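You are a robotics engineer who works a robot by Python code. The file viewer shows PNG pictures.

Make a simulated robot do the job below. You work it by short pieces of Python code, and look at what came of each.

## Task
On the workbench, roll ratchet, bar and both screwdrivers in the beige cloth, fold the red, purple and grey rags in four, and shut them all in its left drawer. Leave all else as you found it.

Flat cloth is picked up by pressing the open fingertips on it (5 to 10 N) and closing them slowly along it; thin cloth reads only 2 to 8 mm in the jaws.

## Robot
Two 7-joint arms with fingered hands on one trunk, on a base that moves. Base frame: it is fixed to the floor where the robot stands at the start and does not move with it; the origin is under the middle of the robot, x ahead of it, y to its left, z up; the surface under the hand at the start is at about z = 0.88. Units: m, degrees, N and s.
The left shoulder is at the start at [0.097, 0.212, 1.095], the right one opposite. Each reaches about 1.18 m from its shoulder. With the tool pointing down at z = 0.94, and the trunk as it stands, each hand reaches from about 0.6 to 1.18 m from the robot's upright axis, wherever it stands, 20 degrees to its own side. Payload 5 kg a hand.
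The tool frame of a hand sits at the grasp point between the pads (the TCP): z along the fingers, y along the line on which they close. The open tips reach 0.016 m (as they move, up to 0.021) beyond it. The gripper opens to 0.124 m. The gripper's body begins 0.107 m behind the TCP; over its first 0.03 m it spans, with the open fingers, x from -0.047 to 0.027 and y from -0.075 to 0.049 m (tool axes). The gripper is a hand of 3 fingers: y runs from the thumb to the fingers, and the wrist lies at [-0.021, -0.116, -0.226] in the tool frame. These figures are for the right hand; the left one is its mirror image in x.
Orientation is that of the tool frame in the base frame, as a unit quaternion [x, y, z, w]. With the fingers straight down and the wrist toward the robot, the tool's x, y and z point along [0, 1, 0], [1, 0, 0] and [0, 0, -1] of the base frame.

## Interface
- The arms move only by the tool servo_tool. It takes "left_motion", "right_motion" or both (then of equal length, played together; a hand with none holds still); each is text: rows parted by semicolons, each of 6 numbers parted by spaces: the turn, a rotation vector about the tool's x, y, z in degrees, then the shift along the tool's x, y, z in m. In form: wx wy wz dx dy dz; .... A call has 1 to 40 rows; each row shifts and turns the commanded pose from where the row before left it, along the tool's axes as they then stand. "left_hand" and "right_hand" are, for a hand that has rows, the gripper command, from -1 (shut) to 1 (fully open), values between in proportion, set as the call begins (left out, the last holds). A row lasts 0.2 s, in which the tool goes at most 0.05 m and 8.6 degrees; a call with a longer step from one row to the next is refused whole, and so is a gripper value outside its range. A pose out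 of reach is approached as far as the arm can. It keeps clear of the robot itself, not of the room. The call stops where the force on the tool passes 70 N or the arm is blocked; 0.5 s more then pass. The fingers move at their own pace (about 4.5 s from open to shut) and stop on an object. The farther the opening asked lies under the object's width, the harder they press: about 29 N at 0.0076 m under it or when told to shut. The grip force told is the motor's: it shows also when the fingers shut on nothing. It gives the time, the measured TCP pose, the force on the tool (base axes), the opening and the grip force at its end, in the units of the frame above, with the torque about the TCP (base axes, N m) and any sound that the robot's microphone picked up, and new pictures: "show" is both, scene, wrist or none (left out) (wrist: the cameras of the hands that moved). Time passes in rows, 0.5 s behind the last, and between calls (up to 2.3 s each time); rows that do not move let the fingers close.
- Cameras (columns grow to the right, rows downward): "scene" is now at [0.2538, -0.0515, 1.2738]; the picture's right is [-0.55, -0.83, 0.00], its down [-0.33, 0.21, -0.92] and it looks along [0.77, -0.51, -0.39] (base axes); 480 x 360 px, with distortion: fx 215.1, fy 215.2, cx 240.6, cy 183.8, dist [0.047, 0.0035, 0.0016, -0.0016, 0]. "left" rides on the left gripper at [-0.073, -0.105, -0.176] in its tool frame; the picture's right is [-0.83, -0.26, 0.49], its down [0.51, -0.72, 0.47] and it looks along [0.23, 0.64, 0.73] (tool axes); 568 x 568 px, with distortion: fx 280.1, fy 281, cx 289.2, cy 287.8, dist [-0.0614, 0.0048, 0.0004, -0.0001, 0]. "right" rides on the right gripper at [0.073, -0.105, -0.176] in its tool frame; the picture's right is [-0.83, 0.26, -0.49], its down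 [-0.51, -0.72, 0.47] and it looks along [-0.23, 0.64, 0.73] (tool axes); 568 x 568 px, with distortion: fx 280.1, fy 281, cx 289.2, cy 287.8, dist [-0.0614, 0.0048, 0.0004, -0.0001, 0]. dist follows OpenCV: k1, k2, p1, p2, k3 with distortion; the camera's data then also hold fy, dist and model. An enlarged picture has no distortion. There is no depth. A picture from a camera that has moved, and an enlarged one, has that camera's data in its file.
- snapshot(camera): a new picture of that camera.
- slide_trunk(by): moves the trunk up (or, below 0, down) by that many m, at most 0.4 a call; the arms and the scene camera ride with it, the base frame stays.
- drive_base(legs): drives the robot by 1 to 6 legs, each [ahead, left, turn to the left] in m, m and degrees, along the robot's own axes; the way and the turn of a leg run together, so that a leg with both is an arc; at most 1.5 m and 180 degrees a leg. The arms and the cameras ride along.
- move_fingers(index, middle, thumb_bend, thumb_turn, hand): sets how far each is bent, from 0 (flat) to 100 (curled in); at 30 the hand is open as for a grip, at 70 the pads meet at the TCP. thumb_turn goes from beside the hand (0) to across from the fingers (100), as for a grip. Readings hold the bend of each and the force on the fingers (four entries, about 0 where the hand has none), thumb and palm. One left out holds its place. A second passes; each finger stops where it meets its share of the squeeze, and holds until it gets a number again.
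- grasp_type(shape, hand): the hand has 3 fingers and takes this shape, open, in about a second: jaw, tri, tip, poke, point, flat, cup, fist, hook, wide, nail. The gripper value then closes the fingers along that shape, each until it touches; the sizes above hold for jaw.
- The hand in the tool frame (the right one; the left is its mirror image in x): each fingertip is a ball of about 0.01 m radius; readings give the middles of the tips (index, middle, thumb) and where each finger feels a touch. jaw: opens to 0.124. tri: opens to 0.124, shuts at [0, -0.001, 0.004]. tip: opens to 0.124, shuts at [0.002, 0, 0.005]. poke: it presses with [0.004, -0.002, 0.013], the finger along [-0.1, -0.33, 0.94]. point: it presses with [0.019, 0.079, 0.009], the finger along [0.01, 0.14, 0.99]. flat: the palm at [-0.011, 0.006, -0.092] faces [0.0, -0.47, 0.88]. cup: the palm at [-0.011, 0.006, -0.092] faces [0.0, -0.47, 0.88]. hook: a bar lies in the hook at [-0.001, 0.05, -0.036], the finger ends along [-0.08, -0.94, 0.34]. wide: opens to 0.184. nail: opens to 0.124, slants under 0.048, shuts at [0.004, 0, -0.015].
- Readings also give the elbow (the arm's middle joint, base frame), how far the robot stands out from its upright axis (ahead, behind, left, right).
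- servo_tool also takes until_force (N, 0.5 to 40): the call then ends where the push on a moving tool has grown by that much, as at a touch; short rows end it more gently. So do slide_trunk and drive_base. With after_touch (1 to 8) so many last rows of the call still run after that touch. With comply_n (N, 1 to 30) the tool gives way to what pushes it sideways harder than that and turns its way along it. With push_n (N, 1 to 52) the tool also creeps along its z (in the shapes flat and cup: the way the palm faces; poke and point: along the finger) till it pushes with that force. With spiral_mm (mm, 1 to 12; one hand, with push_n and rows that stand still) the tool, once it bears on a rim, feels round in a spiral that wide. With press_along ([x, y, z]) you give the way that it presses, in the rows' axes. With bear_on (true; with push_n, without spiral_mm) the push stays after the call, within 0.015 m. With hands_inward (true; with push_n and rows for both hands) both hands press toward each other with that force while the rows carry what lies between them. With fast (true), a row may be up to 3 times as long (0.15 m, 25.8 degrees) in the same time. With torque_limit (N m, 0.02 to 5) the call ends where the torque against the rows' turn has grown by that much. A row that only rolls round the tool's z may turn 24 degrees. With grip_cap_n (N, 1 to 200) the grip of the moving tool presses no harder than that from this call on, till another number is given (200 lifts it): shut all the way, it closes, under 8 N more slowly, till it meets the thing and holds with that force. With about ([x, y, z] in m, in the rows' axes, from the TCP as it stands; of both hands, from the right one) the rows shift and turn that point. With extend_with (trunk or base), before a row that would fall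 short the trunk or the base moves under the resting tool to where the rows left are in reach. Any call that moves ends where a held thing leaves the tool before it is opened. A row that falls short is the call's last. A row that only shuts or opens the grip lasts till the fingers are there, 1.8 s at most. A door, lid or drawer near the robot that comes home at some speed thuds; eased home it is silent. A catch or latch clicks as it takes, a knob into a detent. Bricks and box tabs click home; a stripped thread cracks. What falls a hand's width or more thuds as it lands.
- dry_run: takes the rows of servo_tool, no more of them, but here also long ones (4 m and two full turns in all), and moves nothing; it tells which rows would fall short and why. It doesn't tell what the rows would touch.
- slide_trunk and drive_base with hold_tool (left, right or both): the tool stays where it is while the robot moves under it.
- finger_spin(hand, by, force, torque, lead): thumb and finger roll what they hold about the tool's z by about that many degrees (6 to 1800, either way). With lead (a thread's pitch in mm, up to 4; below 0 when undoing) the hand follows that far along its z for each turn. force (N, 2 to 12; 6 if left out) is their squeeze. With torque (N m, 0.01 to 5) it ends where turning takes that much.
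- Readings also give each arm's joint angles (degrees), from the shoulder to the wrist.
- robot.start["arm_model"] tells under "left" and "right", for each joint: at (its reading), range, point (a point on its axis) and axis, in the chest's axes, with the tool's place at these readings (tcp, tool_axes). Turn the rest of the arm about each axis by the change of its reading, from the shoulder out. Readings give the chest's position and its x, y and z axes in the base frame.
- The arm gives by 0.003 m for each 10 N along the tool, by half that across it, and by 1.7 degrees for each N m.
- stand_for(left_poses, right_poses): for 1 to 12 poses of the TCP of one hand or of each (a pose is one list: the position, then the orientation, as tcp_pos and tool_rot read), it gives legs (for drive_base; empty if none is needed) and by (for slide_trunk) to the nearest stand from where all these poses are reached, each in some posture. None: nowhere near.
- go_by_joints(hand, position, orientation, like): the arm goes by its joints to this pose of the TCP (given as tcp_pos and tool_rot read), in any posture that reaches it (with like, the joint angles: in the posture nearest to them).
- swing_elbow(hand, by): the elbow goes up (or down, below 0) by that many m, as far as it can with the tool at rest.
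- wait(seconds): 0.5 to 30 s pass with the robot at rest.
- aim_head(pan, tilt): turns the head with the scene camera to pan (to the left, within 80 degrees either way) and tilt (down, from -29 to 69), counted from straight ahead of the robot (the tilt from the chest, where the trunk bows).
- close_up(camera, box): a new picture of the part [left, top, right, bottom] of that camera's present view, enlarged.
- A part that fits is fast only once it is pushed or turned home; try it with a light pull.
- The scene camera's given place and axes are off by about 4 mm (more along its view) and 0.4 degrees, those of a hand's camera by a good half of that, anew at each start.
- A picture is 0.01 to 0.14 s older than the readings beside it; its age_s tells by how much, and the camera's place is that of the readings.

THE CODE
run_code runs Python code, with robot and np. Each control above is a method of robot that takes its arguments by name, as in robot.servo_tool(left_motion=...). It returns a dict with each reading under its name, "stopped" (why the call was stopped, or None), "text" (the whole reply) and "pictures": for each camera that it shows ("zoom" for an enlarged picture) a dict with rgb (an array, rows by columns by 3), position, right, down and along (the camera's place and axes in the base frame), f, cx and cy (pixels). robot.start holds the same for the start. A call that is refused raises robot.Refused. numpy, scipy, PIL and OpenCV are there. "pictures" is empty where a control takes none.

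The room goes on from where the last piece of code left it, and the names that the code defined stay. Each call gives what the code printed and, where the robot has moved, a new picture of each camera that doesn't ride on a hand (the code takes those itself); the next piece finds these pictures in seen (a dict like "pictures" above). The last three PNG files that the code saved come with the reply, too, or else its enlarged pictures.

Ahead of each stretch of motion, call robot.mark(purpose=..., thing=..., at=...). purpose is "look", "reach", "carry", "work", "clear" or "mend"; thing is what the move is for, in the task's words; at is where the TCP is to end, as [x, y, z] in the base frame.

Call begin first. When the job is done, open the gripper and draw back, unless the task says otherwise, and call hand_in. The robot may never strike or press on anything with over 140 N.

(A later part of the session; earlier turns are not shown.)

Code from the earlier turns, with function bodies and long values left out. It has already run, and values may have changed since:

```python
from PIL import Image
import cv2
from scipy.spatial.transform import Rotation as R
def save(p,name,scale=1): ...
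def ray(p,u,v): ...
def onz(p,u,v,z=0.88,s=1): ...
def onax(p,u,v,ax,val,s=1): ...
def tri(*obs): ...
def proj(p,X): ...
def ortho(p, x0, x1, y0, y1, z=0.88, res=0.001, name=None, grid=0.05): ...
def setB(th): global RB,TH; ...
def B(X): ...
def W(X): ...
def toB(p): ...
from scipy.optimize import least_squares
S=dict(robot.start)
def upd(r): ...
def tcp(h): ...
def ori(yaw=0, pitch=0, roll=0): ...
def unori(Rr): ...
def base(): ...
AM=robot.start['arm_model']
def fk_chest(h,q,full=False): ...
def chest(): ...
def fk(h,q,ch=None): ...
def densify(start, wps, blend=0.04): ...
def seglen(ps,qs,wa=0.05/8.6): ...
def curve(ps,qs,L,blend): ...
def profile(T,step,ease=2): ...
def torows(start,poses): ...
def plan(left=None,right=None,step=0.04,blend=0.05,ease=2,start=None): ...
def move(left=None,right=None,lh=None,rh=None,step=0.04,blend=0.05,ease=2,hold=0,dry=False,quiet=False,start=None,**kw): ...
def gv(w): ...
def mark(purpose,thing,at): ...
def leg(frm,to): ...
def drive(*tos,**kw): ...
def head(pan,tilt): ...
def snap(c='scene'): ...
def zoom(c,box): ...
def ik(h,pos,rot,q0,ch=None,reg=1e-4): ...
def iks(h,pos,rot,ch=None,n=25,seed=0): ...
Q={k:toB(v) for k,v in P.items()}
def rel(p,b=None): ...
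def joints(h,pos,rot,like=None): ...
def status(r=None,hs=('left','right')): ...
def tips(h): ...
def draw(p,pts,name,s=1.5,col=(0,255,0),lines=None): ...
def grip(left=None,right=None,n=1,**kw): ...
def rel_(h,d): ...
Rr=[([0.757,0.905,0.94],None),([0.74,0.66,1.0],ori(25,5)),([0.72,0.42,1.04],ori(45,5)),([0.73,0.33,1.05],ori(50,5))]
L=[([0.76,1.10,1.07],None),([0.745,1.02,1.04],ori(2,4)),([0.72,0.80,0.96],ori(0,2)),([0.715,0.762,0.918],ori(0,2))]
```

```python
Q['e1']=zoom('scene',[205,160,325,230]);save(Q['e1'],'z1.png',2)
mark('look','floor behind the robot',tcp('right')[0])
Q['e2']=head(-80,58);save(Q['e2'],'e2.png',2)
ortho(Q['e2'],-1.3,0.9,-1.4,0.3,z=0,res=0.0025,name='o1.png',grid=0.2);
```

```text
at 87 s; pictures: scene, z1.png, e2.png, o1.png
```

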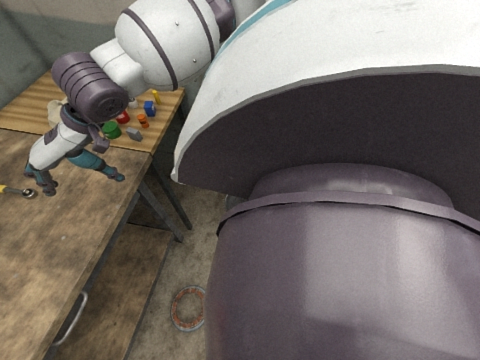

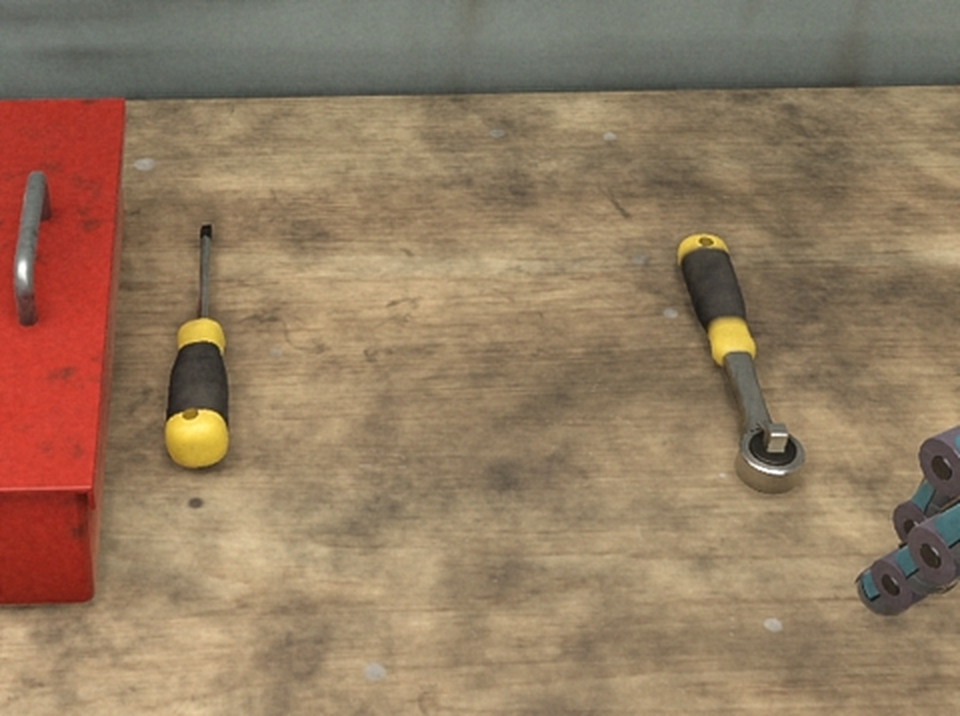

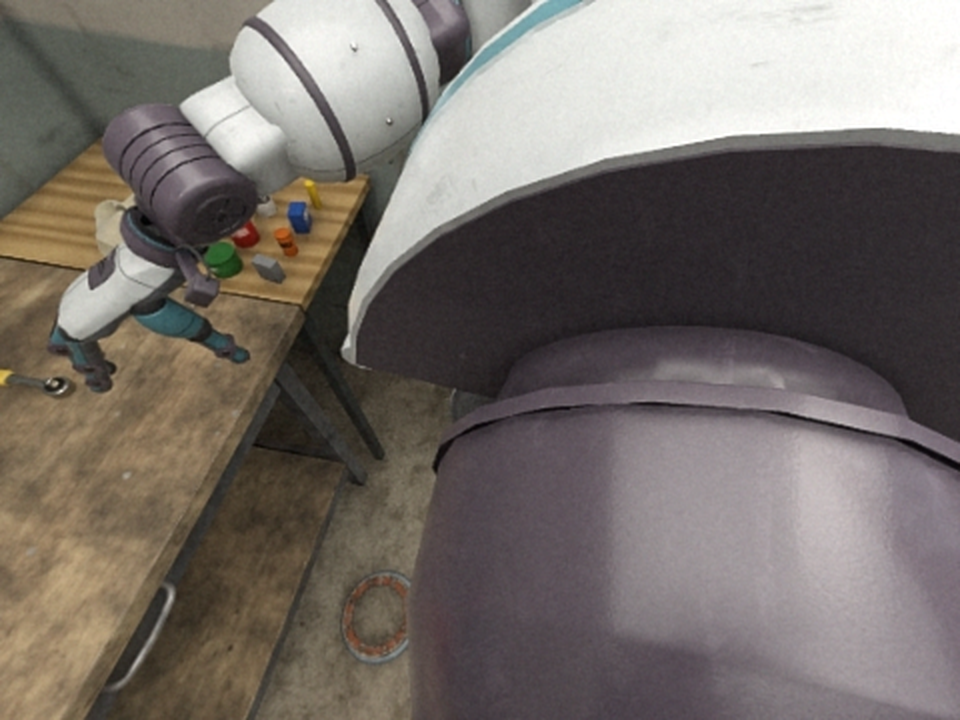

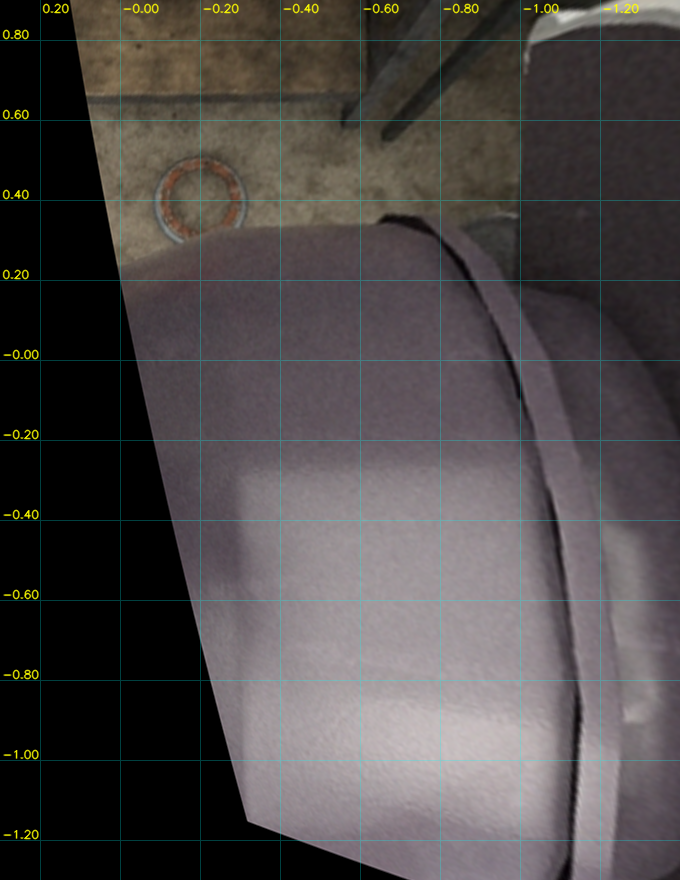

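```python
Q['e3']=head(5,38)
p=Q['e1']
for n,uv,z in [('y tip',(207,227),0.888),('y collar',(203,325),0.896),('y neck',(201,347),0.897),('y end',(196,445),0.898),('r head',(771,458),0.9),('r collar',(738,355),0.893),('r end',(703,243),0.895),('box foot',(93,601),0.882),('lid',(95,490),0.957),('lid far',(124,99),0.957)]:
    print(n,onz(p,*uv,z,2))
def toolplane(p,h,name,x=0,res=0.0004):
    c,q=tcp(h);ys=np.arange(-0.16,0.14,res);zs=np.arange(-0.27,0.04,res);ZZ,YY=np.meshgrid(zs,ys,indexing='ij')
    X=c+q.apply(np.stack([np.full(YY.size,x),YY.ravel(),ZZ.ravel()],1));uv=proj(p,X).astype(np.float32)
    im=np.ascontiguousarray(cv2.remap(p['rgb'],uv[:,0].reshape(YY.shape),uv[:,1].reshape(YY.shape),cv2.INTER_CUBIC))
    for y in np.arange(-0.14,0.14,0.02):
        j=int((y+0.16)/res);cv2.line(im,(j,0),(j,im.shape[0]),(0,255,255),1);cv2.putText(im,f'{y:.2f}',(j+1,12),0,.38,(255,255,0),1)
    for z in np.arange(-0.26,0.04,0.02):
        i=int((z+0.27)/res);cv2.line(im,(0,i),(im.shape[1],i),(0,255,255),1);cv2.putText(im,f'{z:.2f}',(1,i-2),0,.38,(255,255,0),1)
    Image.fromarray(im).save(name)
uv=proj(Q['e3'],[tcp('left')[0]+[0,0.05,0.1]])[0];print(uv)
z=zoom('scene',[uv[0]-75,uv[1]-60,uv[0]+75,uv[1]+60]);toolplane(z,'left','z1.png');save(z,'z2.png',1.5)
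```

```text
y tip [ 1.0234 -0.0972  0.888 ]
y collar [ 0.9184 -0.0967  0.896 ]
y neck [ 0.8979 -0.0959  0.897 ]
y end [ 0.8176 -0.0947  0.898 ]
r head [ 0.799 -0.393  0.9  ]
r collar [ 0.8888 -0.3975  0.893 ]
r end [ 0.9907 -0.3991  0.895 ]
box foot [ 0.7258 -0.0457  0.882 ]
lid [ 0.7269 -0.0518  0.957 ]
lid far [ 1.0637 -0.0476  0.957 ]
[153.704  187.0867]
at 89 s; pictures: scene, z1.png, z2.png
```

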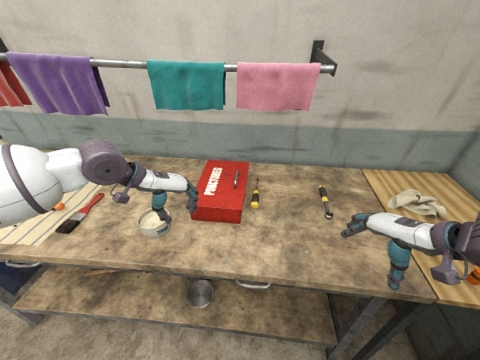

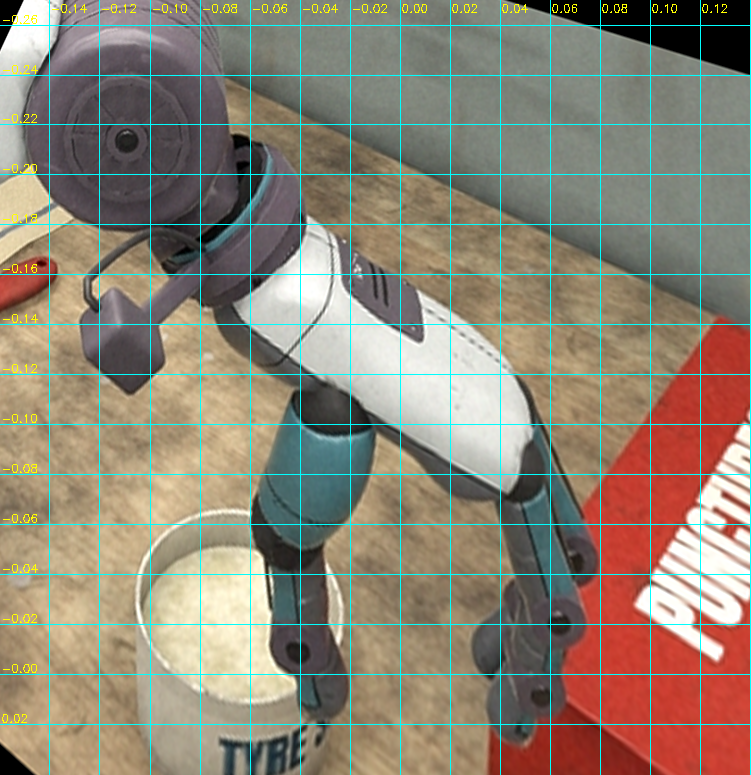

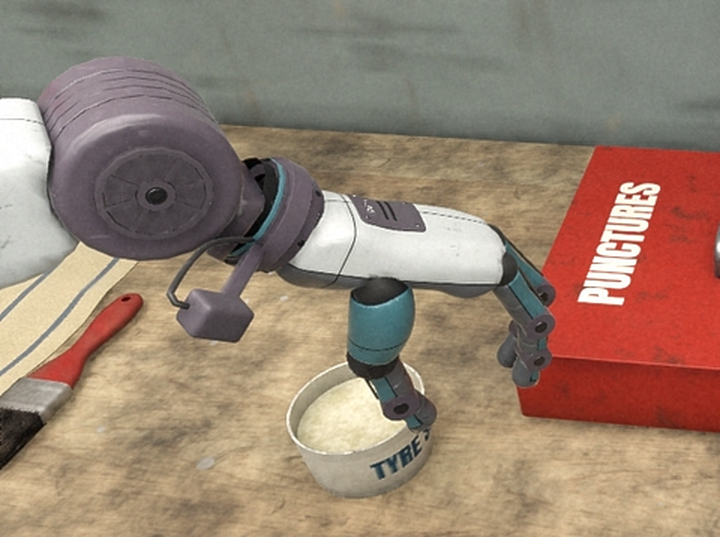

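```python
def chest_at(b,ref=None):
    c,Rc=chest();b0=base();dR=R.from_euler('z',b[2]-b0[2],degrees=True).as_matrix()
    return np.array([b[0],b[1],0])+dR@(c-np.array([b0[0],b0[1],0])),dR@Rc
def ikf(h,pos,rot,q0,ch=None,j3=-78):
    lo,hi=np.array(AM[h]['range']).T;Rd=rot.as_matrix();q0=np.clip(q0,lo+1.1,hi-1.1)
    def f(q):
        p,Rt,_=fk(h,q,ch)
        return np.r_[p-pos,0.2*R.from_matrix(Rd.T@Rt).as_rotvec(),0.004*np.radians(q[2]-j3),1e-4*np.radians(q-q0)]
    s=least_squares(f,q0,bounds=(lo+1,hi-1),xtol=1e-5,ftol=1e-6,max_nfev=60)
    return s.x,np.linalg.norm(s.fun[:6])
def follow(h,wps,q0=None,ch=None,start=None,step=0.06,show=True):
    q=np.array(S[h+'_joint angles'] if q0 is None else q0,float)
    if start is None:
        p,Rt,_=fk(h,q,ch);start=(p,R.from_matrix(Rt))
    cur=start
    for w in wps:
        st,PP=plan(**{h:[w]},step=step,ease=0,start={h:cur});worst=0
        for p,r in PP[h]:
            q,e=ikf(h,p,r,q,ch);worst=max(worst,e)
        cur=PP[h][-1];pts=fk(h,q,ch)[2]
        if show: print(h,np.round(cur[0],3),'err',round(worst,4),'q',q.round(0),'elb',pts[3].round(2),'wr',pts[5].round(2))
    return q
qL=follow('left',[([0.885,-0.098,0.96],ori(-90,-18)),([0.885,-0.098,0.905],ori(-90,-18)),([0.62,0.05,1.03],ori(-110,-18))])
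qR=follow('right',[([0.865,-0.397,0.95],ori(90,0)),([0.865,-0.397,0.9],ori(90,0)),([0.6,-0.4,1.03],ori(30,0))])
ch=chest_at([0.15,0.38,24])
follow('left',[([0.76,0.815,0.905],ori(-179,-18))],qL,ch)
follow('right',[([0.675,0.81,0.905],ori(0,0))],qR,ch);
```

```text
left [ 0.885 -0.098  0.96 ] err 0.0 q [ 91.   4. -78.  33.  92. -78. -67.] elb [0.5  0.1  1.25] wr [ 0.91 -0.06  1.21]
left [ 0.885 -0.098  0.905] err 0.0 q [ 89.   1. -78.  25.  91. -75. -72.] elb [0.49 0.08 1.23] wr [ 0.91 -0.06  1.16]
left [0.62 0.05 1.03] err 0.0 q [ 88.  46. -78. 103.  96. -83. -57.] elb [0.36 0.41 1.26] wr [0.65 0.08 1.28]
right [ 0.865 -0.397  0.95 ] err 0.0 q [ 88.  33. -78.  43. 116. -77. -86.] elb [ 0.45 -0.56  1.24] wr [ 0.89 -0.51  1.18]
right [ 0.865 -0.397  0.9  ] err 0.0 q [ 85.  31. -78.  38. 116. -76. -90.] elb [ 0.45 -0.54  1.22] wr [ 0.89 -0.51  1.13]
right [ 0.6  -0.4   1.03] err 0.0 q [ 82.  76. -78. 123.  65. -51.  25.] elb [ 0.2  -0.79  1.3 ] wr [ 0.51 -0.48  1.26]
left [0.76  0.815 0.905] err 0.0 q [  82.   29.  -78.   76.   79. -104. -156.] elb [0.38 0.93 1.19] wr [0.8  0.79 1.16]
right [0.675 0.81  0.905] err 0.0 q [  70.    5.  -78.   91.   19. -104.   96.] elb [0.63 0.35 1.09] wr [0.56 0.79 1.13]
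at 89 s; pictures: none, as the robot has not moved
```

```python
L=[([0.73,-0.10,0.995],ori(-82,-15)),([0.885,-0.106,0.95],ori(-90,-18))]
Rr=[([0.73,-0.40,0.98],ori(72,2)),([0.862,-0.396,0.94],ori(89,2))]
mark('reach','ratchet and yellow screwdriver',[0.885,-0.098,0.905])
move(left=L,right=Rr,lh=gv(0.047),rh=gv(0.04),step=0.035)
Q['f0']=snap('left');draw(Q['f0'],np.r_[tips('left'),[[1.0234,-0.0972,0.888],[0.8979,-0.0959,0.897],[0.8176,-0.0947,0.898],[0.7269,-0.0518,0.957],[1.0637,-0.0476,0.957]]],'left.png')
Q['f1']=snap('right');draw(Q['f1'],np.r_[tips('right'),[[0.799,-0.393,0.9],[0.8888,-0.3975,0.893],[0.9907,-0.3991,0.895]]],'right.png')
Q['f2']=zoom('scene',[205,130,345,235]);save(Q['f2'],'z1.png',2)
```

```text
left p [ 0.8848 -0.1059  0.9502] y [-0.   -0.95 -0.31] z [-0.    0.31 -0.95] F [ 0.6 -0.5 -0.3] w 0.0472 gf 0.0 q [92, 3, -81, 30, 94, -76, -68] elb [0.5  0.09 1.26]
right p [ 0.8624 -0.3964  0.941 ] y [0.01 1.   0.04] z [ 0.    0.04 -1.  ] F [-0.3  0.1  0.1] w 0.0403 gf 0.2 q [85, 34, -73, 43, 114, -78, -86] elb [ 0.44 -0.56  1.23]
base [ 0.005 -0.125  1.86 ] t 92.4 trunk 0.03
at 92 s; pictures: scene, left.png, right.png, z1.png
```

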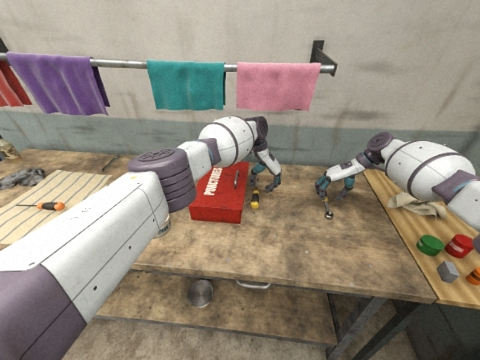

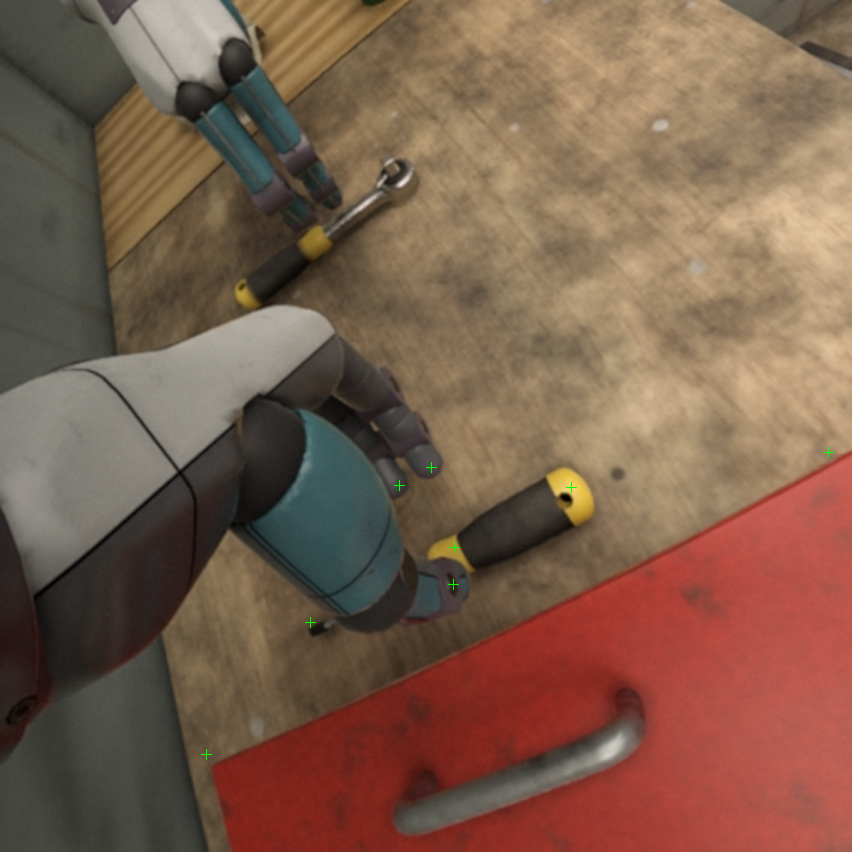

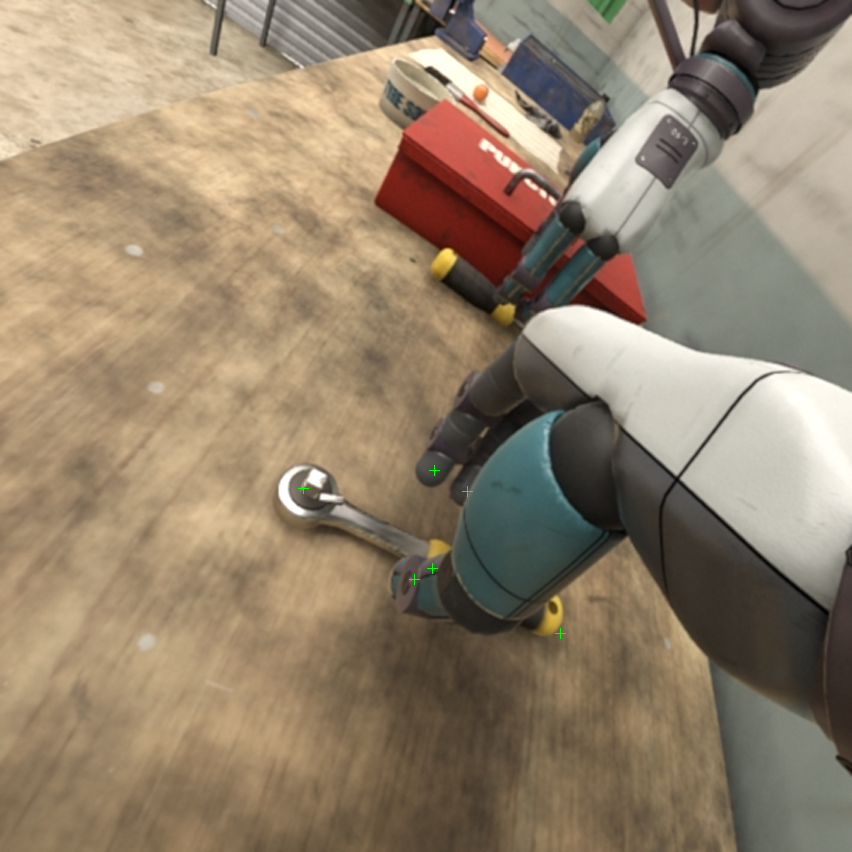

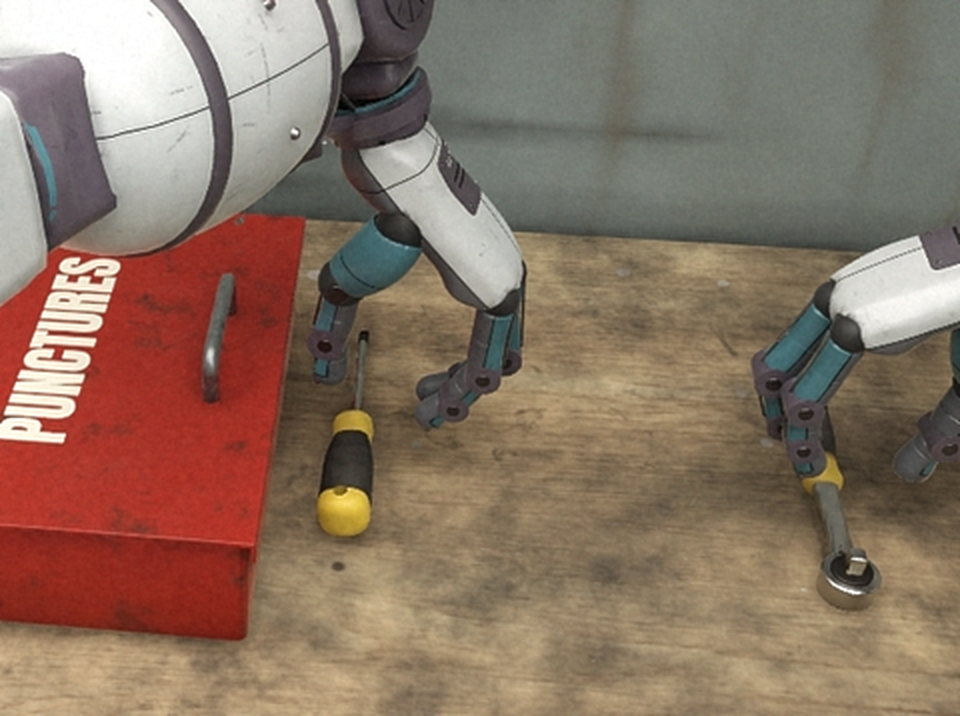

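```python
a=onz(Q['f0'],466,553,0.897,1.5);b=onz(Q['f0'],570,496,0.898,1.5);print(a,b,onz(Q['f0'],311,631,0.888,1.5),onz(Q['f0'],600,583,0.957,1.5))
c=onz(Q['f1'],306,490,0.9,1.5);d=onz(Q['f1'],400,545,0.893,1.5);e=onz(Q['f1'],553,616,0.896,1.5);print(c,d,e)
vy=(a[1]+b[1])/2; vr=d[1]
print(vy,vr)
```

```text
[ 0.8921 -0.0894  0.897 ] [ 0.8208 -0.0905  0.898 ] [ 1.025  -0.0912  0.888 ] [ 0.8259 -0.0466  0.957 ]
[ 0.8006 -0.3932  0.9   ] [ 0.8648 -0.3931  0.893 ] [ 0.9829 -0.391   0.896 ]
-0.08996307744012064 -0.3931160991064956
at 92 s; pictures: none, as the robot has not moved
```

```python
move(left=[([0.880,-0.096,0.935],None),([0.880,-0.095,0.908],None)],right=[([0.861,-0.394,0.925],None),([0.861,-0.394,0.90],None)],step=0.01,until_force=2.5)
print(tips('left'),tips('right'))
Q['f3']=zoom('scene',[230,160,345,235]);save(Q['f3'],'z1.png',2)
```

```text
+ left_touch : [[-0.0134, 0.0338, 0.0161], None, None]
left p [ 0.8804 -0.0951  0.9083] y [ 0.   -0.95 -0.31] z [-0.    0.31 -0.95] F [ 0.9 -0.5  1.6] w 0.0472 gf 0.0 q [89, 3, -80, 29, 93, -74, -70] elb [0.49 0.09 1.23]
right p [ 0.8602 -0.3934  0.8999] y [0.01 1.   0.04] z [ 0.01  0.03 -1.  ] F [ 0.3 -0.5  0.2] w 0.0403 gf 0.1 q [83, 32, -74, 40, 115, -76, -89] elb [ 0.45 -0.55  1.21]
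base [ 0.005 -0.125  1.86 ] t 94.8 trunk 0.03
[[ 0.8732 -0.1246  0.8931]
 [ 0.8951 -0.125   0.8933]
 [ 0.8803 -0.0617  0.916 ]] [[ 0.8528 -0.3626  0.8957]
 [ 0.876  -0.3641  0.896 ]
 [ 0.8594 -0.4241  0.8944]]
at 95 s; pictures: scene, z1.png
```

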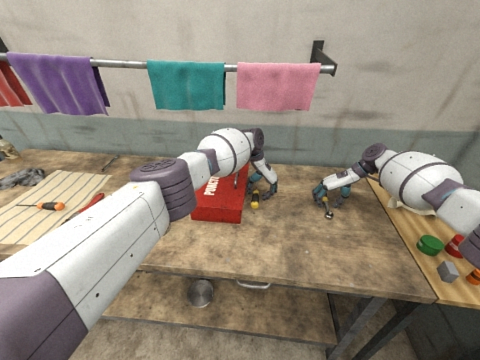

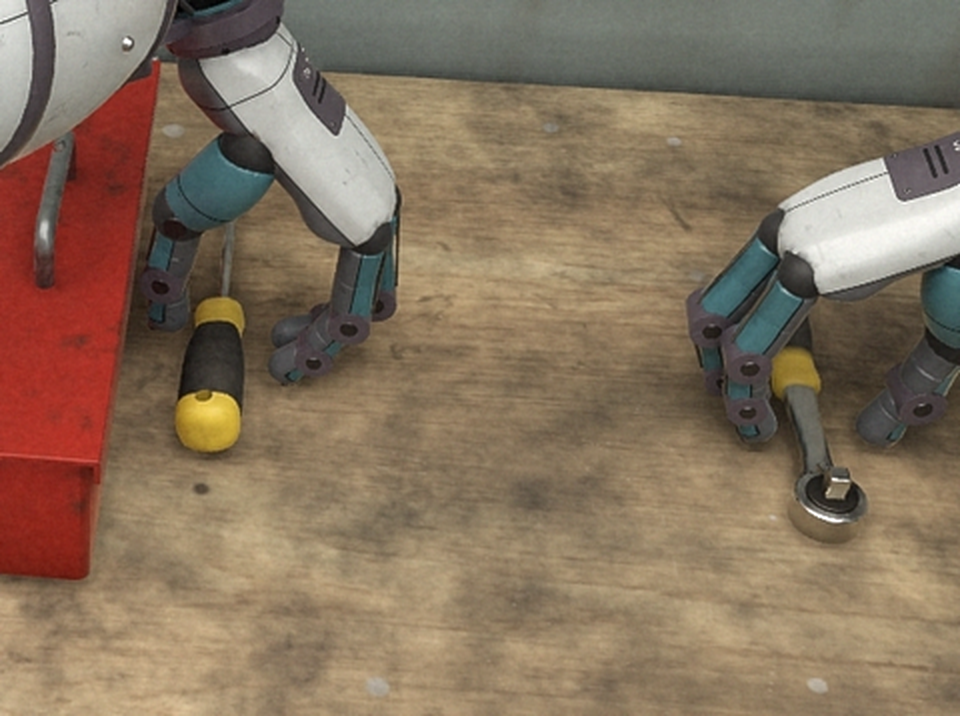

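```python
move(left=[([0.880,-0.094,0.9045],ori(-90,-12.5))],right=[([0.8605,-0.3935,0.8988],ori(89,1))],lh=-1,rh=-1,step=0.007,hold=7,grip_cap_n=200)
print(tips('left'),tips('right'),S['left_finger forces'],S['right_finger forces'])
Q['f4']=zoom('scene',[230,160,345,235]);save(Q['f4'],'z1.png',2)
```

```text
+ left_mean force : [0.53, 0.54, 1.4]
  + left_touch : [[-0.0089, 0.0128, 0.0068], [0.0162, 0.0083, 0.0068], [-0.0018, -0.0167, 0.0052]]
  + right_mean force : [-0.25, 0.09, 0.49]
  + right_touch : [[0.0059, 0.0074, 0.0052], [-0.0165, 0.0077, 0.0044], [-0.0006, -0.0081, 0.0041]]
left p [ 0.8794 -0.0926  0.9042] y [-0.   -0.97 -0.22] z [-0.    0.22 -0.97] F [0.5 1.1 1.8] w 0.0205 gf 29.1 q [88, 6, -80, 31, 98, -72, -72] elb [0.49 0.11 1.23]
right p [ 0.8608 -0.3939  0.8984] y [0.02 1.   0.02] z [-0.    0.02 -1.  ] F [-0.1 -0.1  0.5] w 0.0115 gf 28.9 q [83, 32, -74, 40, 114, -76, -88] elb [ 0.45 -0.55  1.21]
base [ 0.005 -0.125  1.86 ] t 97.6 trunk 0.03
[[ 0.8719 -0.1092  0.8947]
 [ 0.8955 -0.1065  0.8965]
 [ 0.8785 -0.0675  0.9071]] [[ 0.8533 -0.3807  0.8932]
 [ 0.8766 -0.3781  0.8941]
 [ 0.8616 -0.4089  0.8952]] [14.8, 6.7, 0.0, 0.0, 25.5, 0.1] [17.9, 5.6, 0.0, 0.0, 23.2, 0.0]
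at 98 s; pictures: scene, z1.png
```

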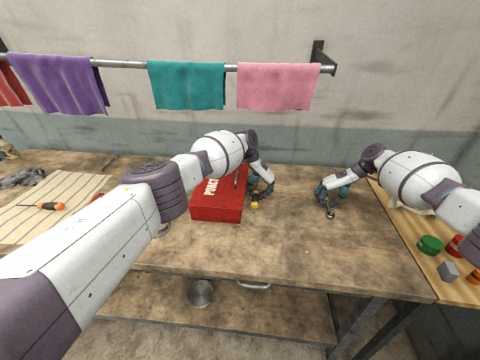

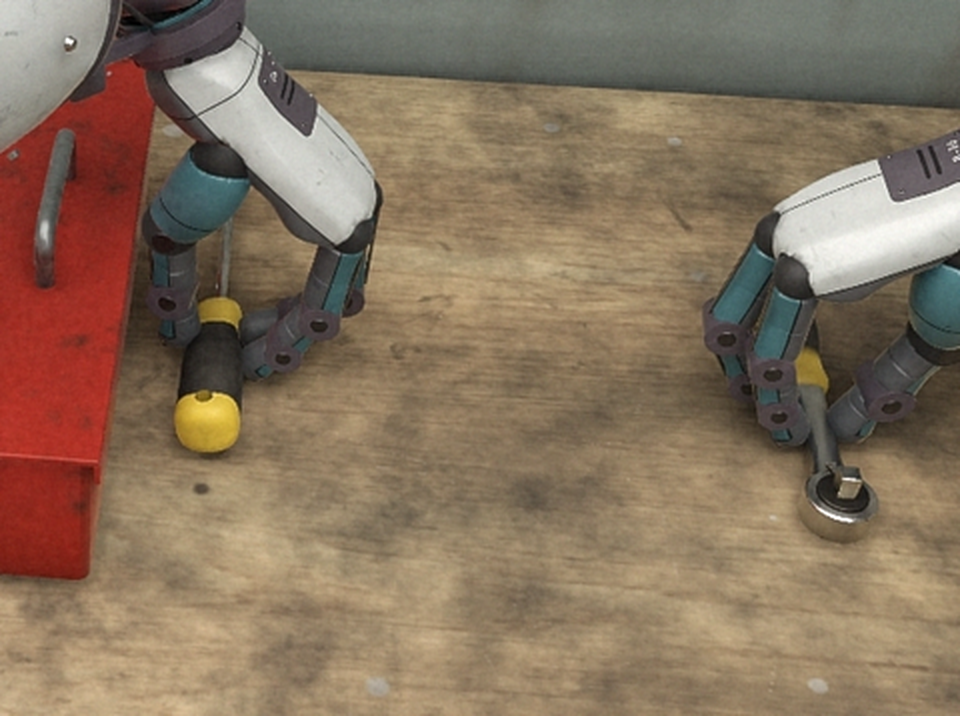

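```python
L=[([0.877,-0.104,0.94],None),([0.74,-0.12,0.985],ori(-98,-12.5)),([0.62,0.03,1.04],ori(-130,-12.5))]
Rr=[([0.858,-0.394,0.935],None),([0.74,-0.42,0.99],ori(70,1)),([0.585,-0.42,1.04],ori(25,1))]
mark('carry','ratchet and yellow screwdriver',[0.76,0.81,0.905])
move(left=L,right=Rr,step=0.03)
Q['f5']=zoom('scene',[110,130,430,340]);save(Q['f5'],'z1.png',2)
```

```text
+ left_touch : [[-0.0102, 0.0118, 0.0076], [0.0164, 0.008, 0.0072], [-0.0018, -0.0173, 0.005]]
  + right_touch : [[0.0063, 0.0066, 0.0053], [-0.016, 0.0077, 0.0042], [-0.0007, -0.0076, 0.0045]]
left p [0.6207 0.0294 1.0381] y [-0.63 -0.75 -0.21] z [ 0.14  0.16 -0.98] F [-0.  -0.3 -1.1] w 0.0194 gf 29.2 q [89, 43, -78, 98, 104, -88, -77] elb [0.38 0.39 1.26]
right p [ 0.5861 -0.4206  1.0402] y [0.9  0.43 0.02] z [ 0.01  0.01 -1.  ] F [ 0.1 -0.6 -2.1] w 0.0115 gf 29.1 q [82, 79, -78, 126, 63, -50, 31] elb [ 0.17 -0.8   1.31]
base [ 0.005 -0.125  1.86 ] t 101.5 trunk 0.03
at 102 s; pictures: scene, z1.png
```

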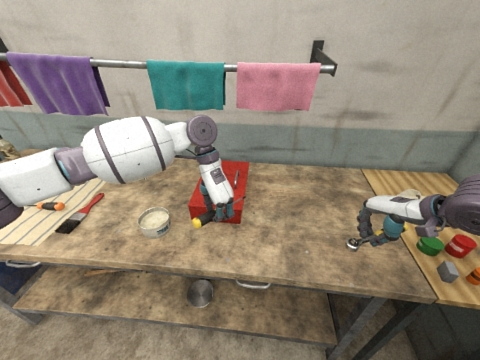

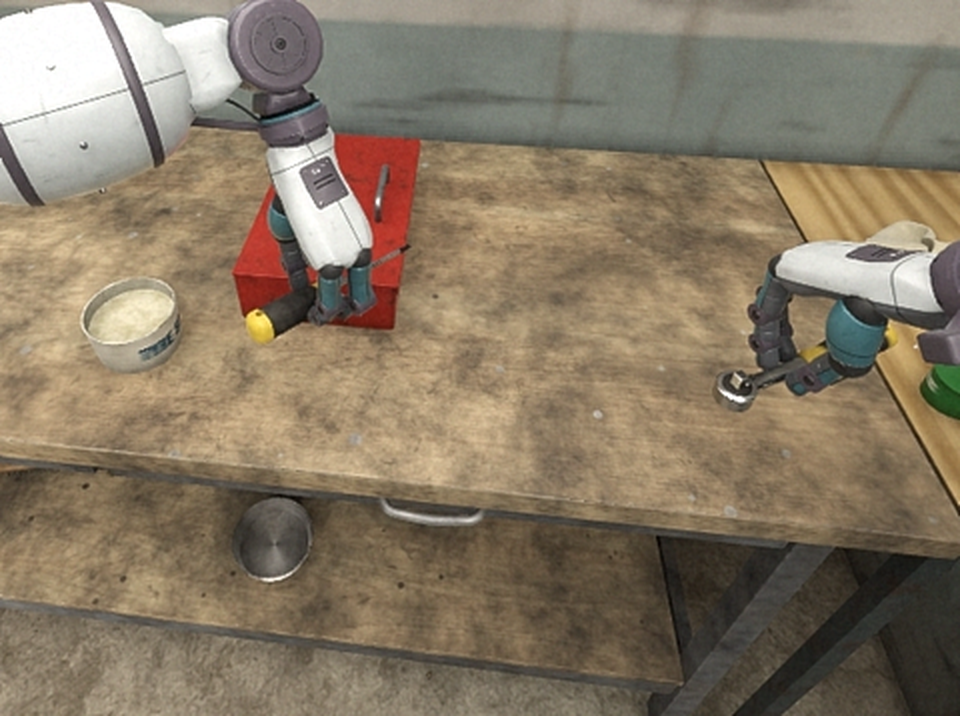

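```python
r=drive([0.025,0.05,6],[0.155,0.37,24])
Q['g0']=head(8,42)
Q['g1']=zoom('scene',[140,130,340,310]);save(Q['g1'],'z1.png',2)
ortho(Q['g1'],0.48,1.2,0.5,1.15,res=0.0008,name='o1.png',grid=0.05);
```

```text
+ left_touch : [[-0.0084, 0.0116, 0.0075], [0.016, 0.0082, 0.007], [-0.0019, -0.0162, 0.0049]]
  + right_touch : [[0.0068, 0.0066, 0.0051], [-0.017, 0.0081, 0.0027], [0.0003, -0.0081, 0.0036]]
left p [0.6692 0.7388 1.039 ] y [-0.3  -0.93 -0.22] z [ 0.07  0.2  -0.98] F [ 0.2 -0.6 -1.1] w 0.0187 gf 28.8 q [89, 43, -78, 98, 104, -88, -77] elb [0.31 0.99 1.26]
right p [0.8049 0.3081 1.0405] y [0.68 0.73 0.02] z [ 0.01  0.01 -1.  ] F [-0.1 -0.5 -2.1] w 0.0119 gf 28.5 q [82, 79, -78, 126, 63, -50, 31] elb [ 0.56 -0.19  1.31]
base [ 0.152  0.365 23.66 ] t 106.5 trunk 0.03
at 108 s; pictures: scene, z1.png, o1.png
```

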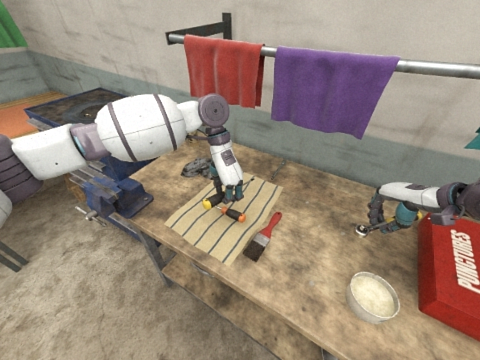

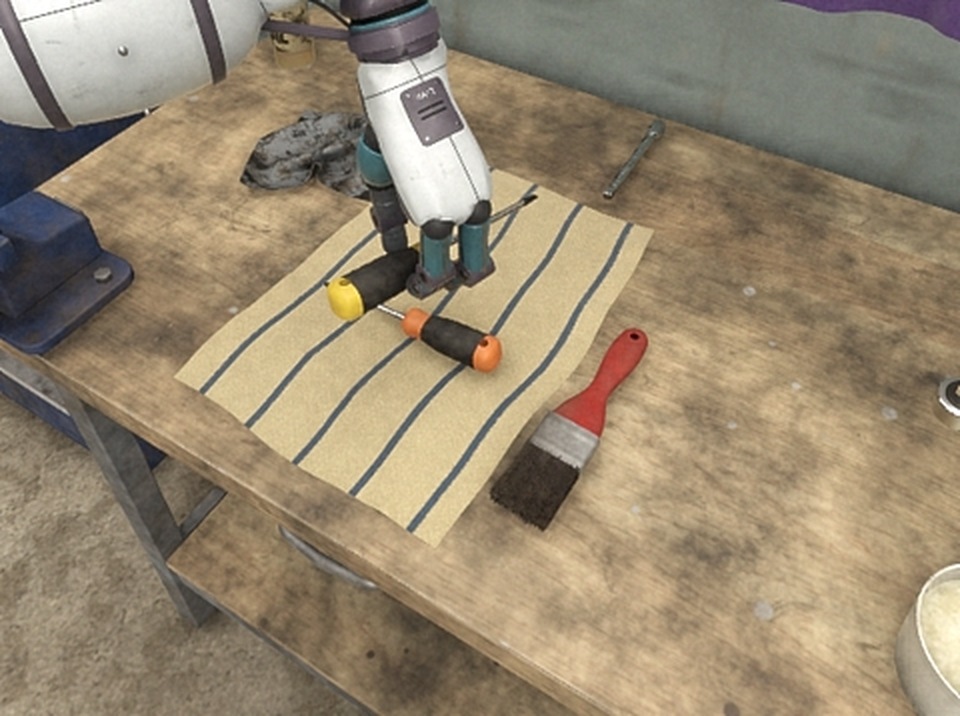

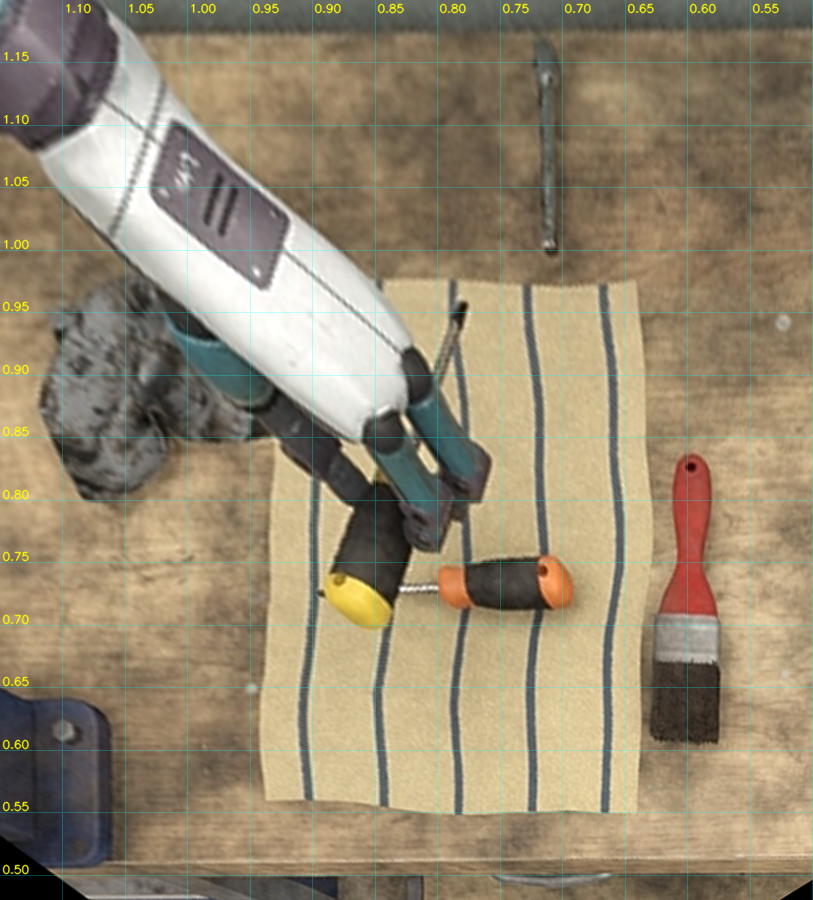

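```python
L=[([0.672,0.80,0.965],ori(-165,-12.5)),([0.677,0.822,0.925],ori(-180,-12.5))]
follow('left',L);move(left=L,dry=True)
mark('carry','yellow screwdriver',[0.677,0.822,0.906])
move(left=L,step=0.035)
Q['g2']=zoom('scene',[160,170,300,280]);save(Q['g2'],'z1.png',2)
Q['g3']=snap('left');save(Q['g3'],'left.png',1.5)
```

```text
left [0.672 0.8   0.965] err 0.0 q [  84.   38.  -78.   91.   92. -107. -135.] elb [0.33 0.97 1.22] wr [0.74 0.8  1.21]
left [0.677 0.822 0.925] err 0.0 q [  81.   38.  -78.   89.   83. -109. -152.] elb [0.33 0.96 1.2 ] wr [0.74 0.8  1.17]
13 rows: every row is in reach
left fingertips at the last pose, as now bent (base frame): [[0.848, 0.636, 0.916], [0.845, 0.613, 0.918], [0.885, 0.619, 0.927]]
  + left_touch : [[-0.0089, 0.0122, 0.007], [0.0159, 0.0085, 0.0072], [-0.0012, -0.016, 0.0047]]
  + right_touch : [[0.0069, 0.0068, 0.0046], [-0.0164, 0.0082, 0.0036], [-0.0009, -0.0086, 0.0053]]
left p [0.6772 0.8216 0.9248] y [-0.98 -0.   -0.22] z [ 0.22  0.   -0.98] F [ 0.2 -0.4 -1.1] w 0.0187 gf 29.6 q [88, 38, -88, 89, 89, -103, -152] elb [0.34 0.97 1.24]
base [ 0.152  0.365 23.66 ] t 111.1 trunk 0.03
at 111 s; pictures: scene, z1.png, left.png
```

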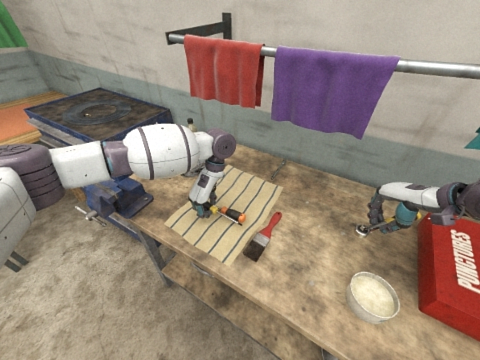

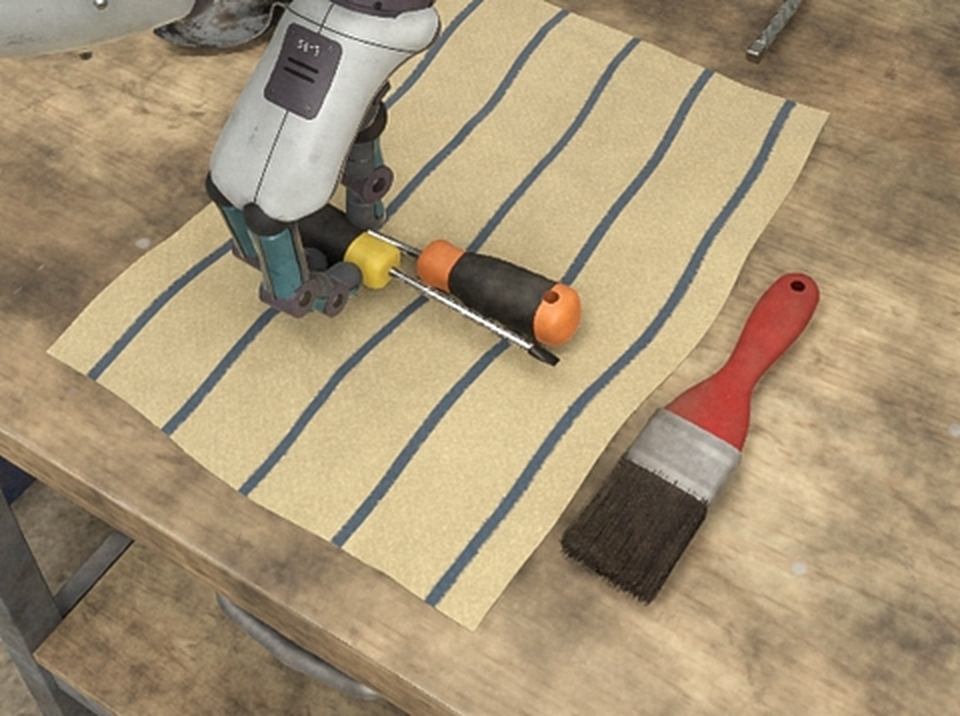

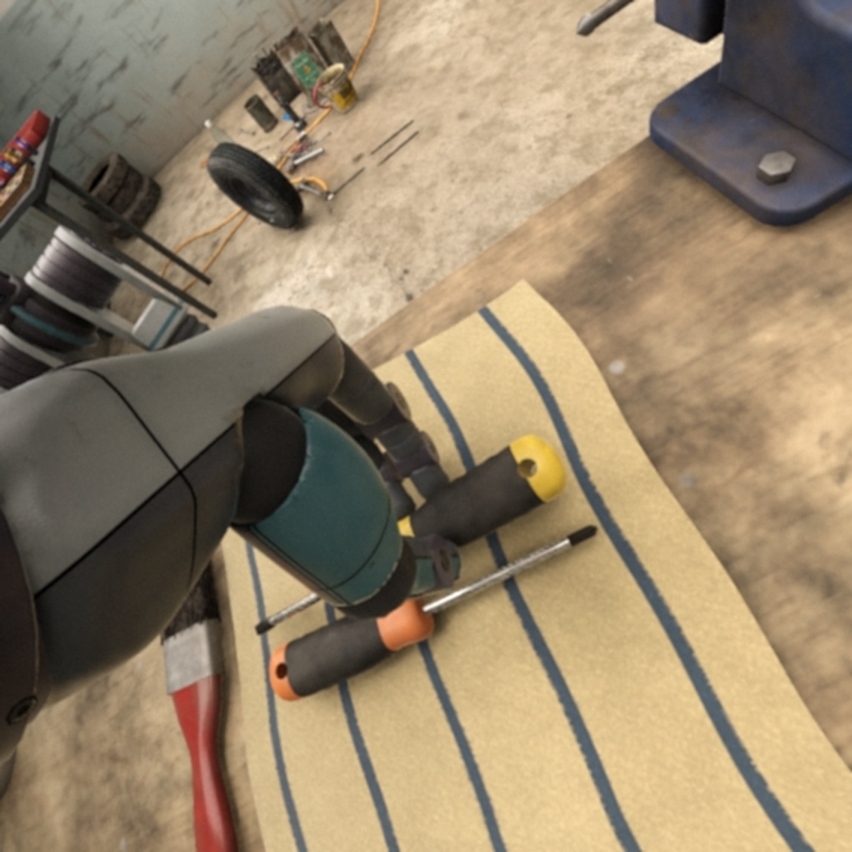

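```python
p=Q['g3']
print('orange',onz(p,593,531,0.889,1.5),onz(p,425,608,0.897,1.5),onz(p,290,671,0.9,1.5))
print('yellow',tri((p,257,631,1.5),(Q['g2'],556,360,2)),onz(p,540,466,0.921,1.5))
ortho(p,-2.2,0.5,-1.0,2.2,z=0,res=0.004,name='o1.png',grid=0.25);
move(left=[([0.678,0.824,0.903],None)],step=0.006,until_force=1.5)
```

```text
orange [0.7123 0.8872 0.889 ] [0.7105 0.7884 0.897 ] [0.7103 0.6903 0.9   ]
yellow (array([0.6836, 0.6787, 0.9105]), [0.0026, 0.0026]) [0.6787 0.8819 0.921 ]
STOPPED: stopped in row 6 (left hand): the force on the tool changed by as much as was asked; the commanded pose now lies on the row's line, as far along as the tool got
  + left_touch : [[-0.0089, 0.0129, 0.0069], [0.0164, 0.009, 0.007], [-0.0013, -0.0164, 0.0052]]
  + right_touch : [[0.0074, 0.0069, 0.0045], [-0.016, 0.0082, 0.0043], [0.0001, -0.0077, 0.005]]
  + stopped in row 6 (left hand) : the force on the tool changed by as much as was asked; the commanded pose now lies on the row's line, as far along as the tool got
left p [0.6777 0.8228 0.9053] y [-0.98 -0.   -0.22] z [ 0.22 -0.   -0.98] F [-0.  -0.3  0.2] w 0.0187 gf 29.1 q [86, 38, -88, 88, 88, -102, -153] elb [0.34 0.97 1.23]
base [ 0.152  0.365 23.66 ] t 113.1 trunk 0.03
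at 113 s; pictures: scene, o1.png
```

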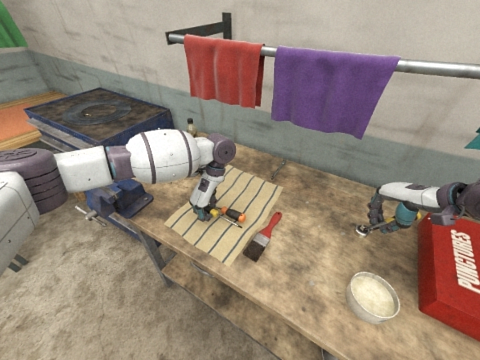

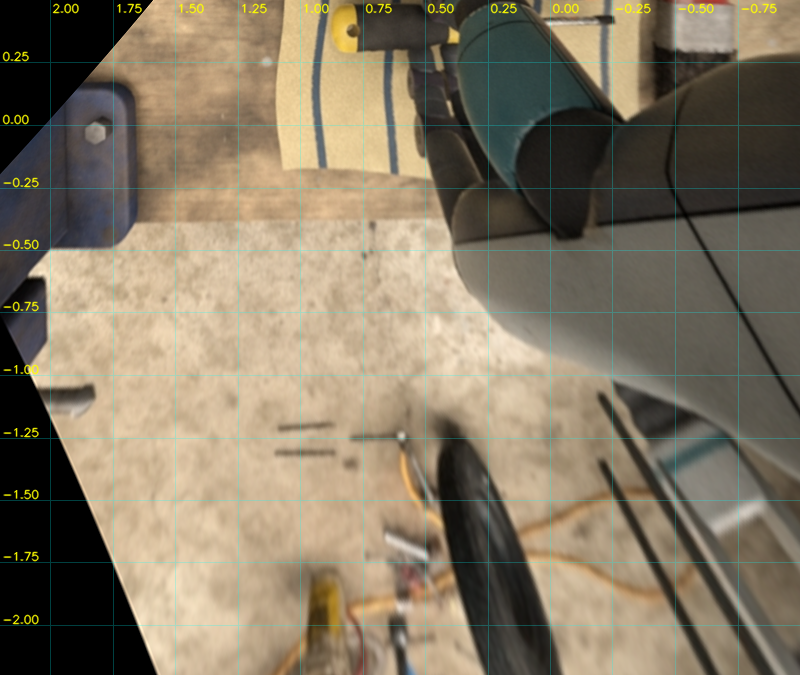

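```python
mark('clear','yellow screwdriver',[0.70,1.03,1.06])
grip(left=gv(0.036))
L=[([0.676,0.823,0.96],None),([0.68,0.94,1.03],ori(-105,-5)),([0.70,1.03,1.06],ori(-35,2)),([0.70,1.03,1.06],ori(-10,2))]
Rr=[([0.80,0.32,1.04],None),([0.775,0.48,1.01],ori(32,1)),([0.755,0.72,0.965],ori(8,1)),([0.75,0.813,0.925],ori(0,1))]
move(left=L,right=Rr,dry=True)
mark('carry','ratchet',[0.75,0.813,0.90])
move(left=L,right=Rr,step=0.04)
Q['g4']=snap('right');draw(Q['g4'],tips('right'),'right.png')
Q['g5']=snap('left');save(Q['g5'],'left.png',1.5)
```

```text
+ left_mean force : [0.29, -0.34, 0.2]
  + right_mean force : [-0.19, -0.29, -2.36]
  + right_touch : [[0.0064, 0.0069, 0.0049], [-0.0175, 0.008, 0.0044], [0.0001, -0.0081, 0.0054]]
left p [0.6776 0.8227 0.9052] y [-0.98 -0.   -0.22] z [ 0.22 -0.   -0.98] F [ 0.2 -0.4 -0.2] w 0.0382 gf 0.1 q [86, 38, -88, 88, 88, -102, -153] elb [0.34 0.97 1.23]
base [ 0.152  0.365 23.66 ] t 114.7 trunk 0.03
29 rows: every row is in reach
left fingertips at the last pose, as now bent (base frame): [[0.96, 0.802, 1.057], [0.969, 0.825, 1.056], [0.912, 0.834, 1.056]]
right fingertips at the last pose, as now bent (base frame): [[0.944, 0.603, 0.921], [0.941, 0.579, 0.923], [0.914, 0.603, 0.922]]
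  + right_touch : [[0.0077, 0.0065, 0.0055], [-0.0169, 0.0082, 0.0035], [-0.0001, -0.008, 0.005]]
left p [0.7013 1.03   1.0603] y [ 0.98 -0.18  0.04] z [ 0.04 -0.   -1.  ] F [ 0.2 -0.3 -0.1] w 0.0382 gf 0.1 q [91, 65, -81, 90, 92, -49, -12] elb [0.14 1.05 1.3 ]
right p [0.7491 0.8132 0.9245] y [1.   0.01 0.02] z [ 0.02 -0.   -1.  ] F [ 0.1 -0.4 -2.4] w 0.0115 gf 29.3 q [79, 5, -83, 83, 27, -97, 96] elb [0.67 0.35 1.15]
base [ 0.152  0.365 23.66 ] t 121.1 trunk 0.03
at 121 s; pictures: scene, right.png, left.png
```

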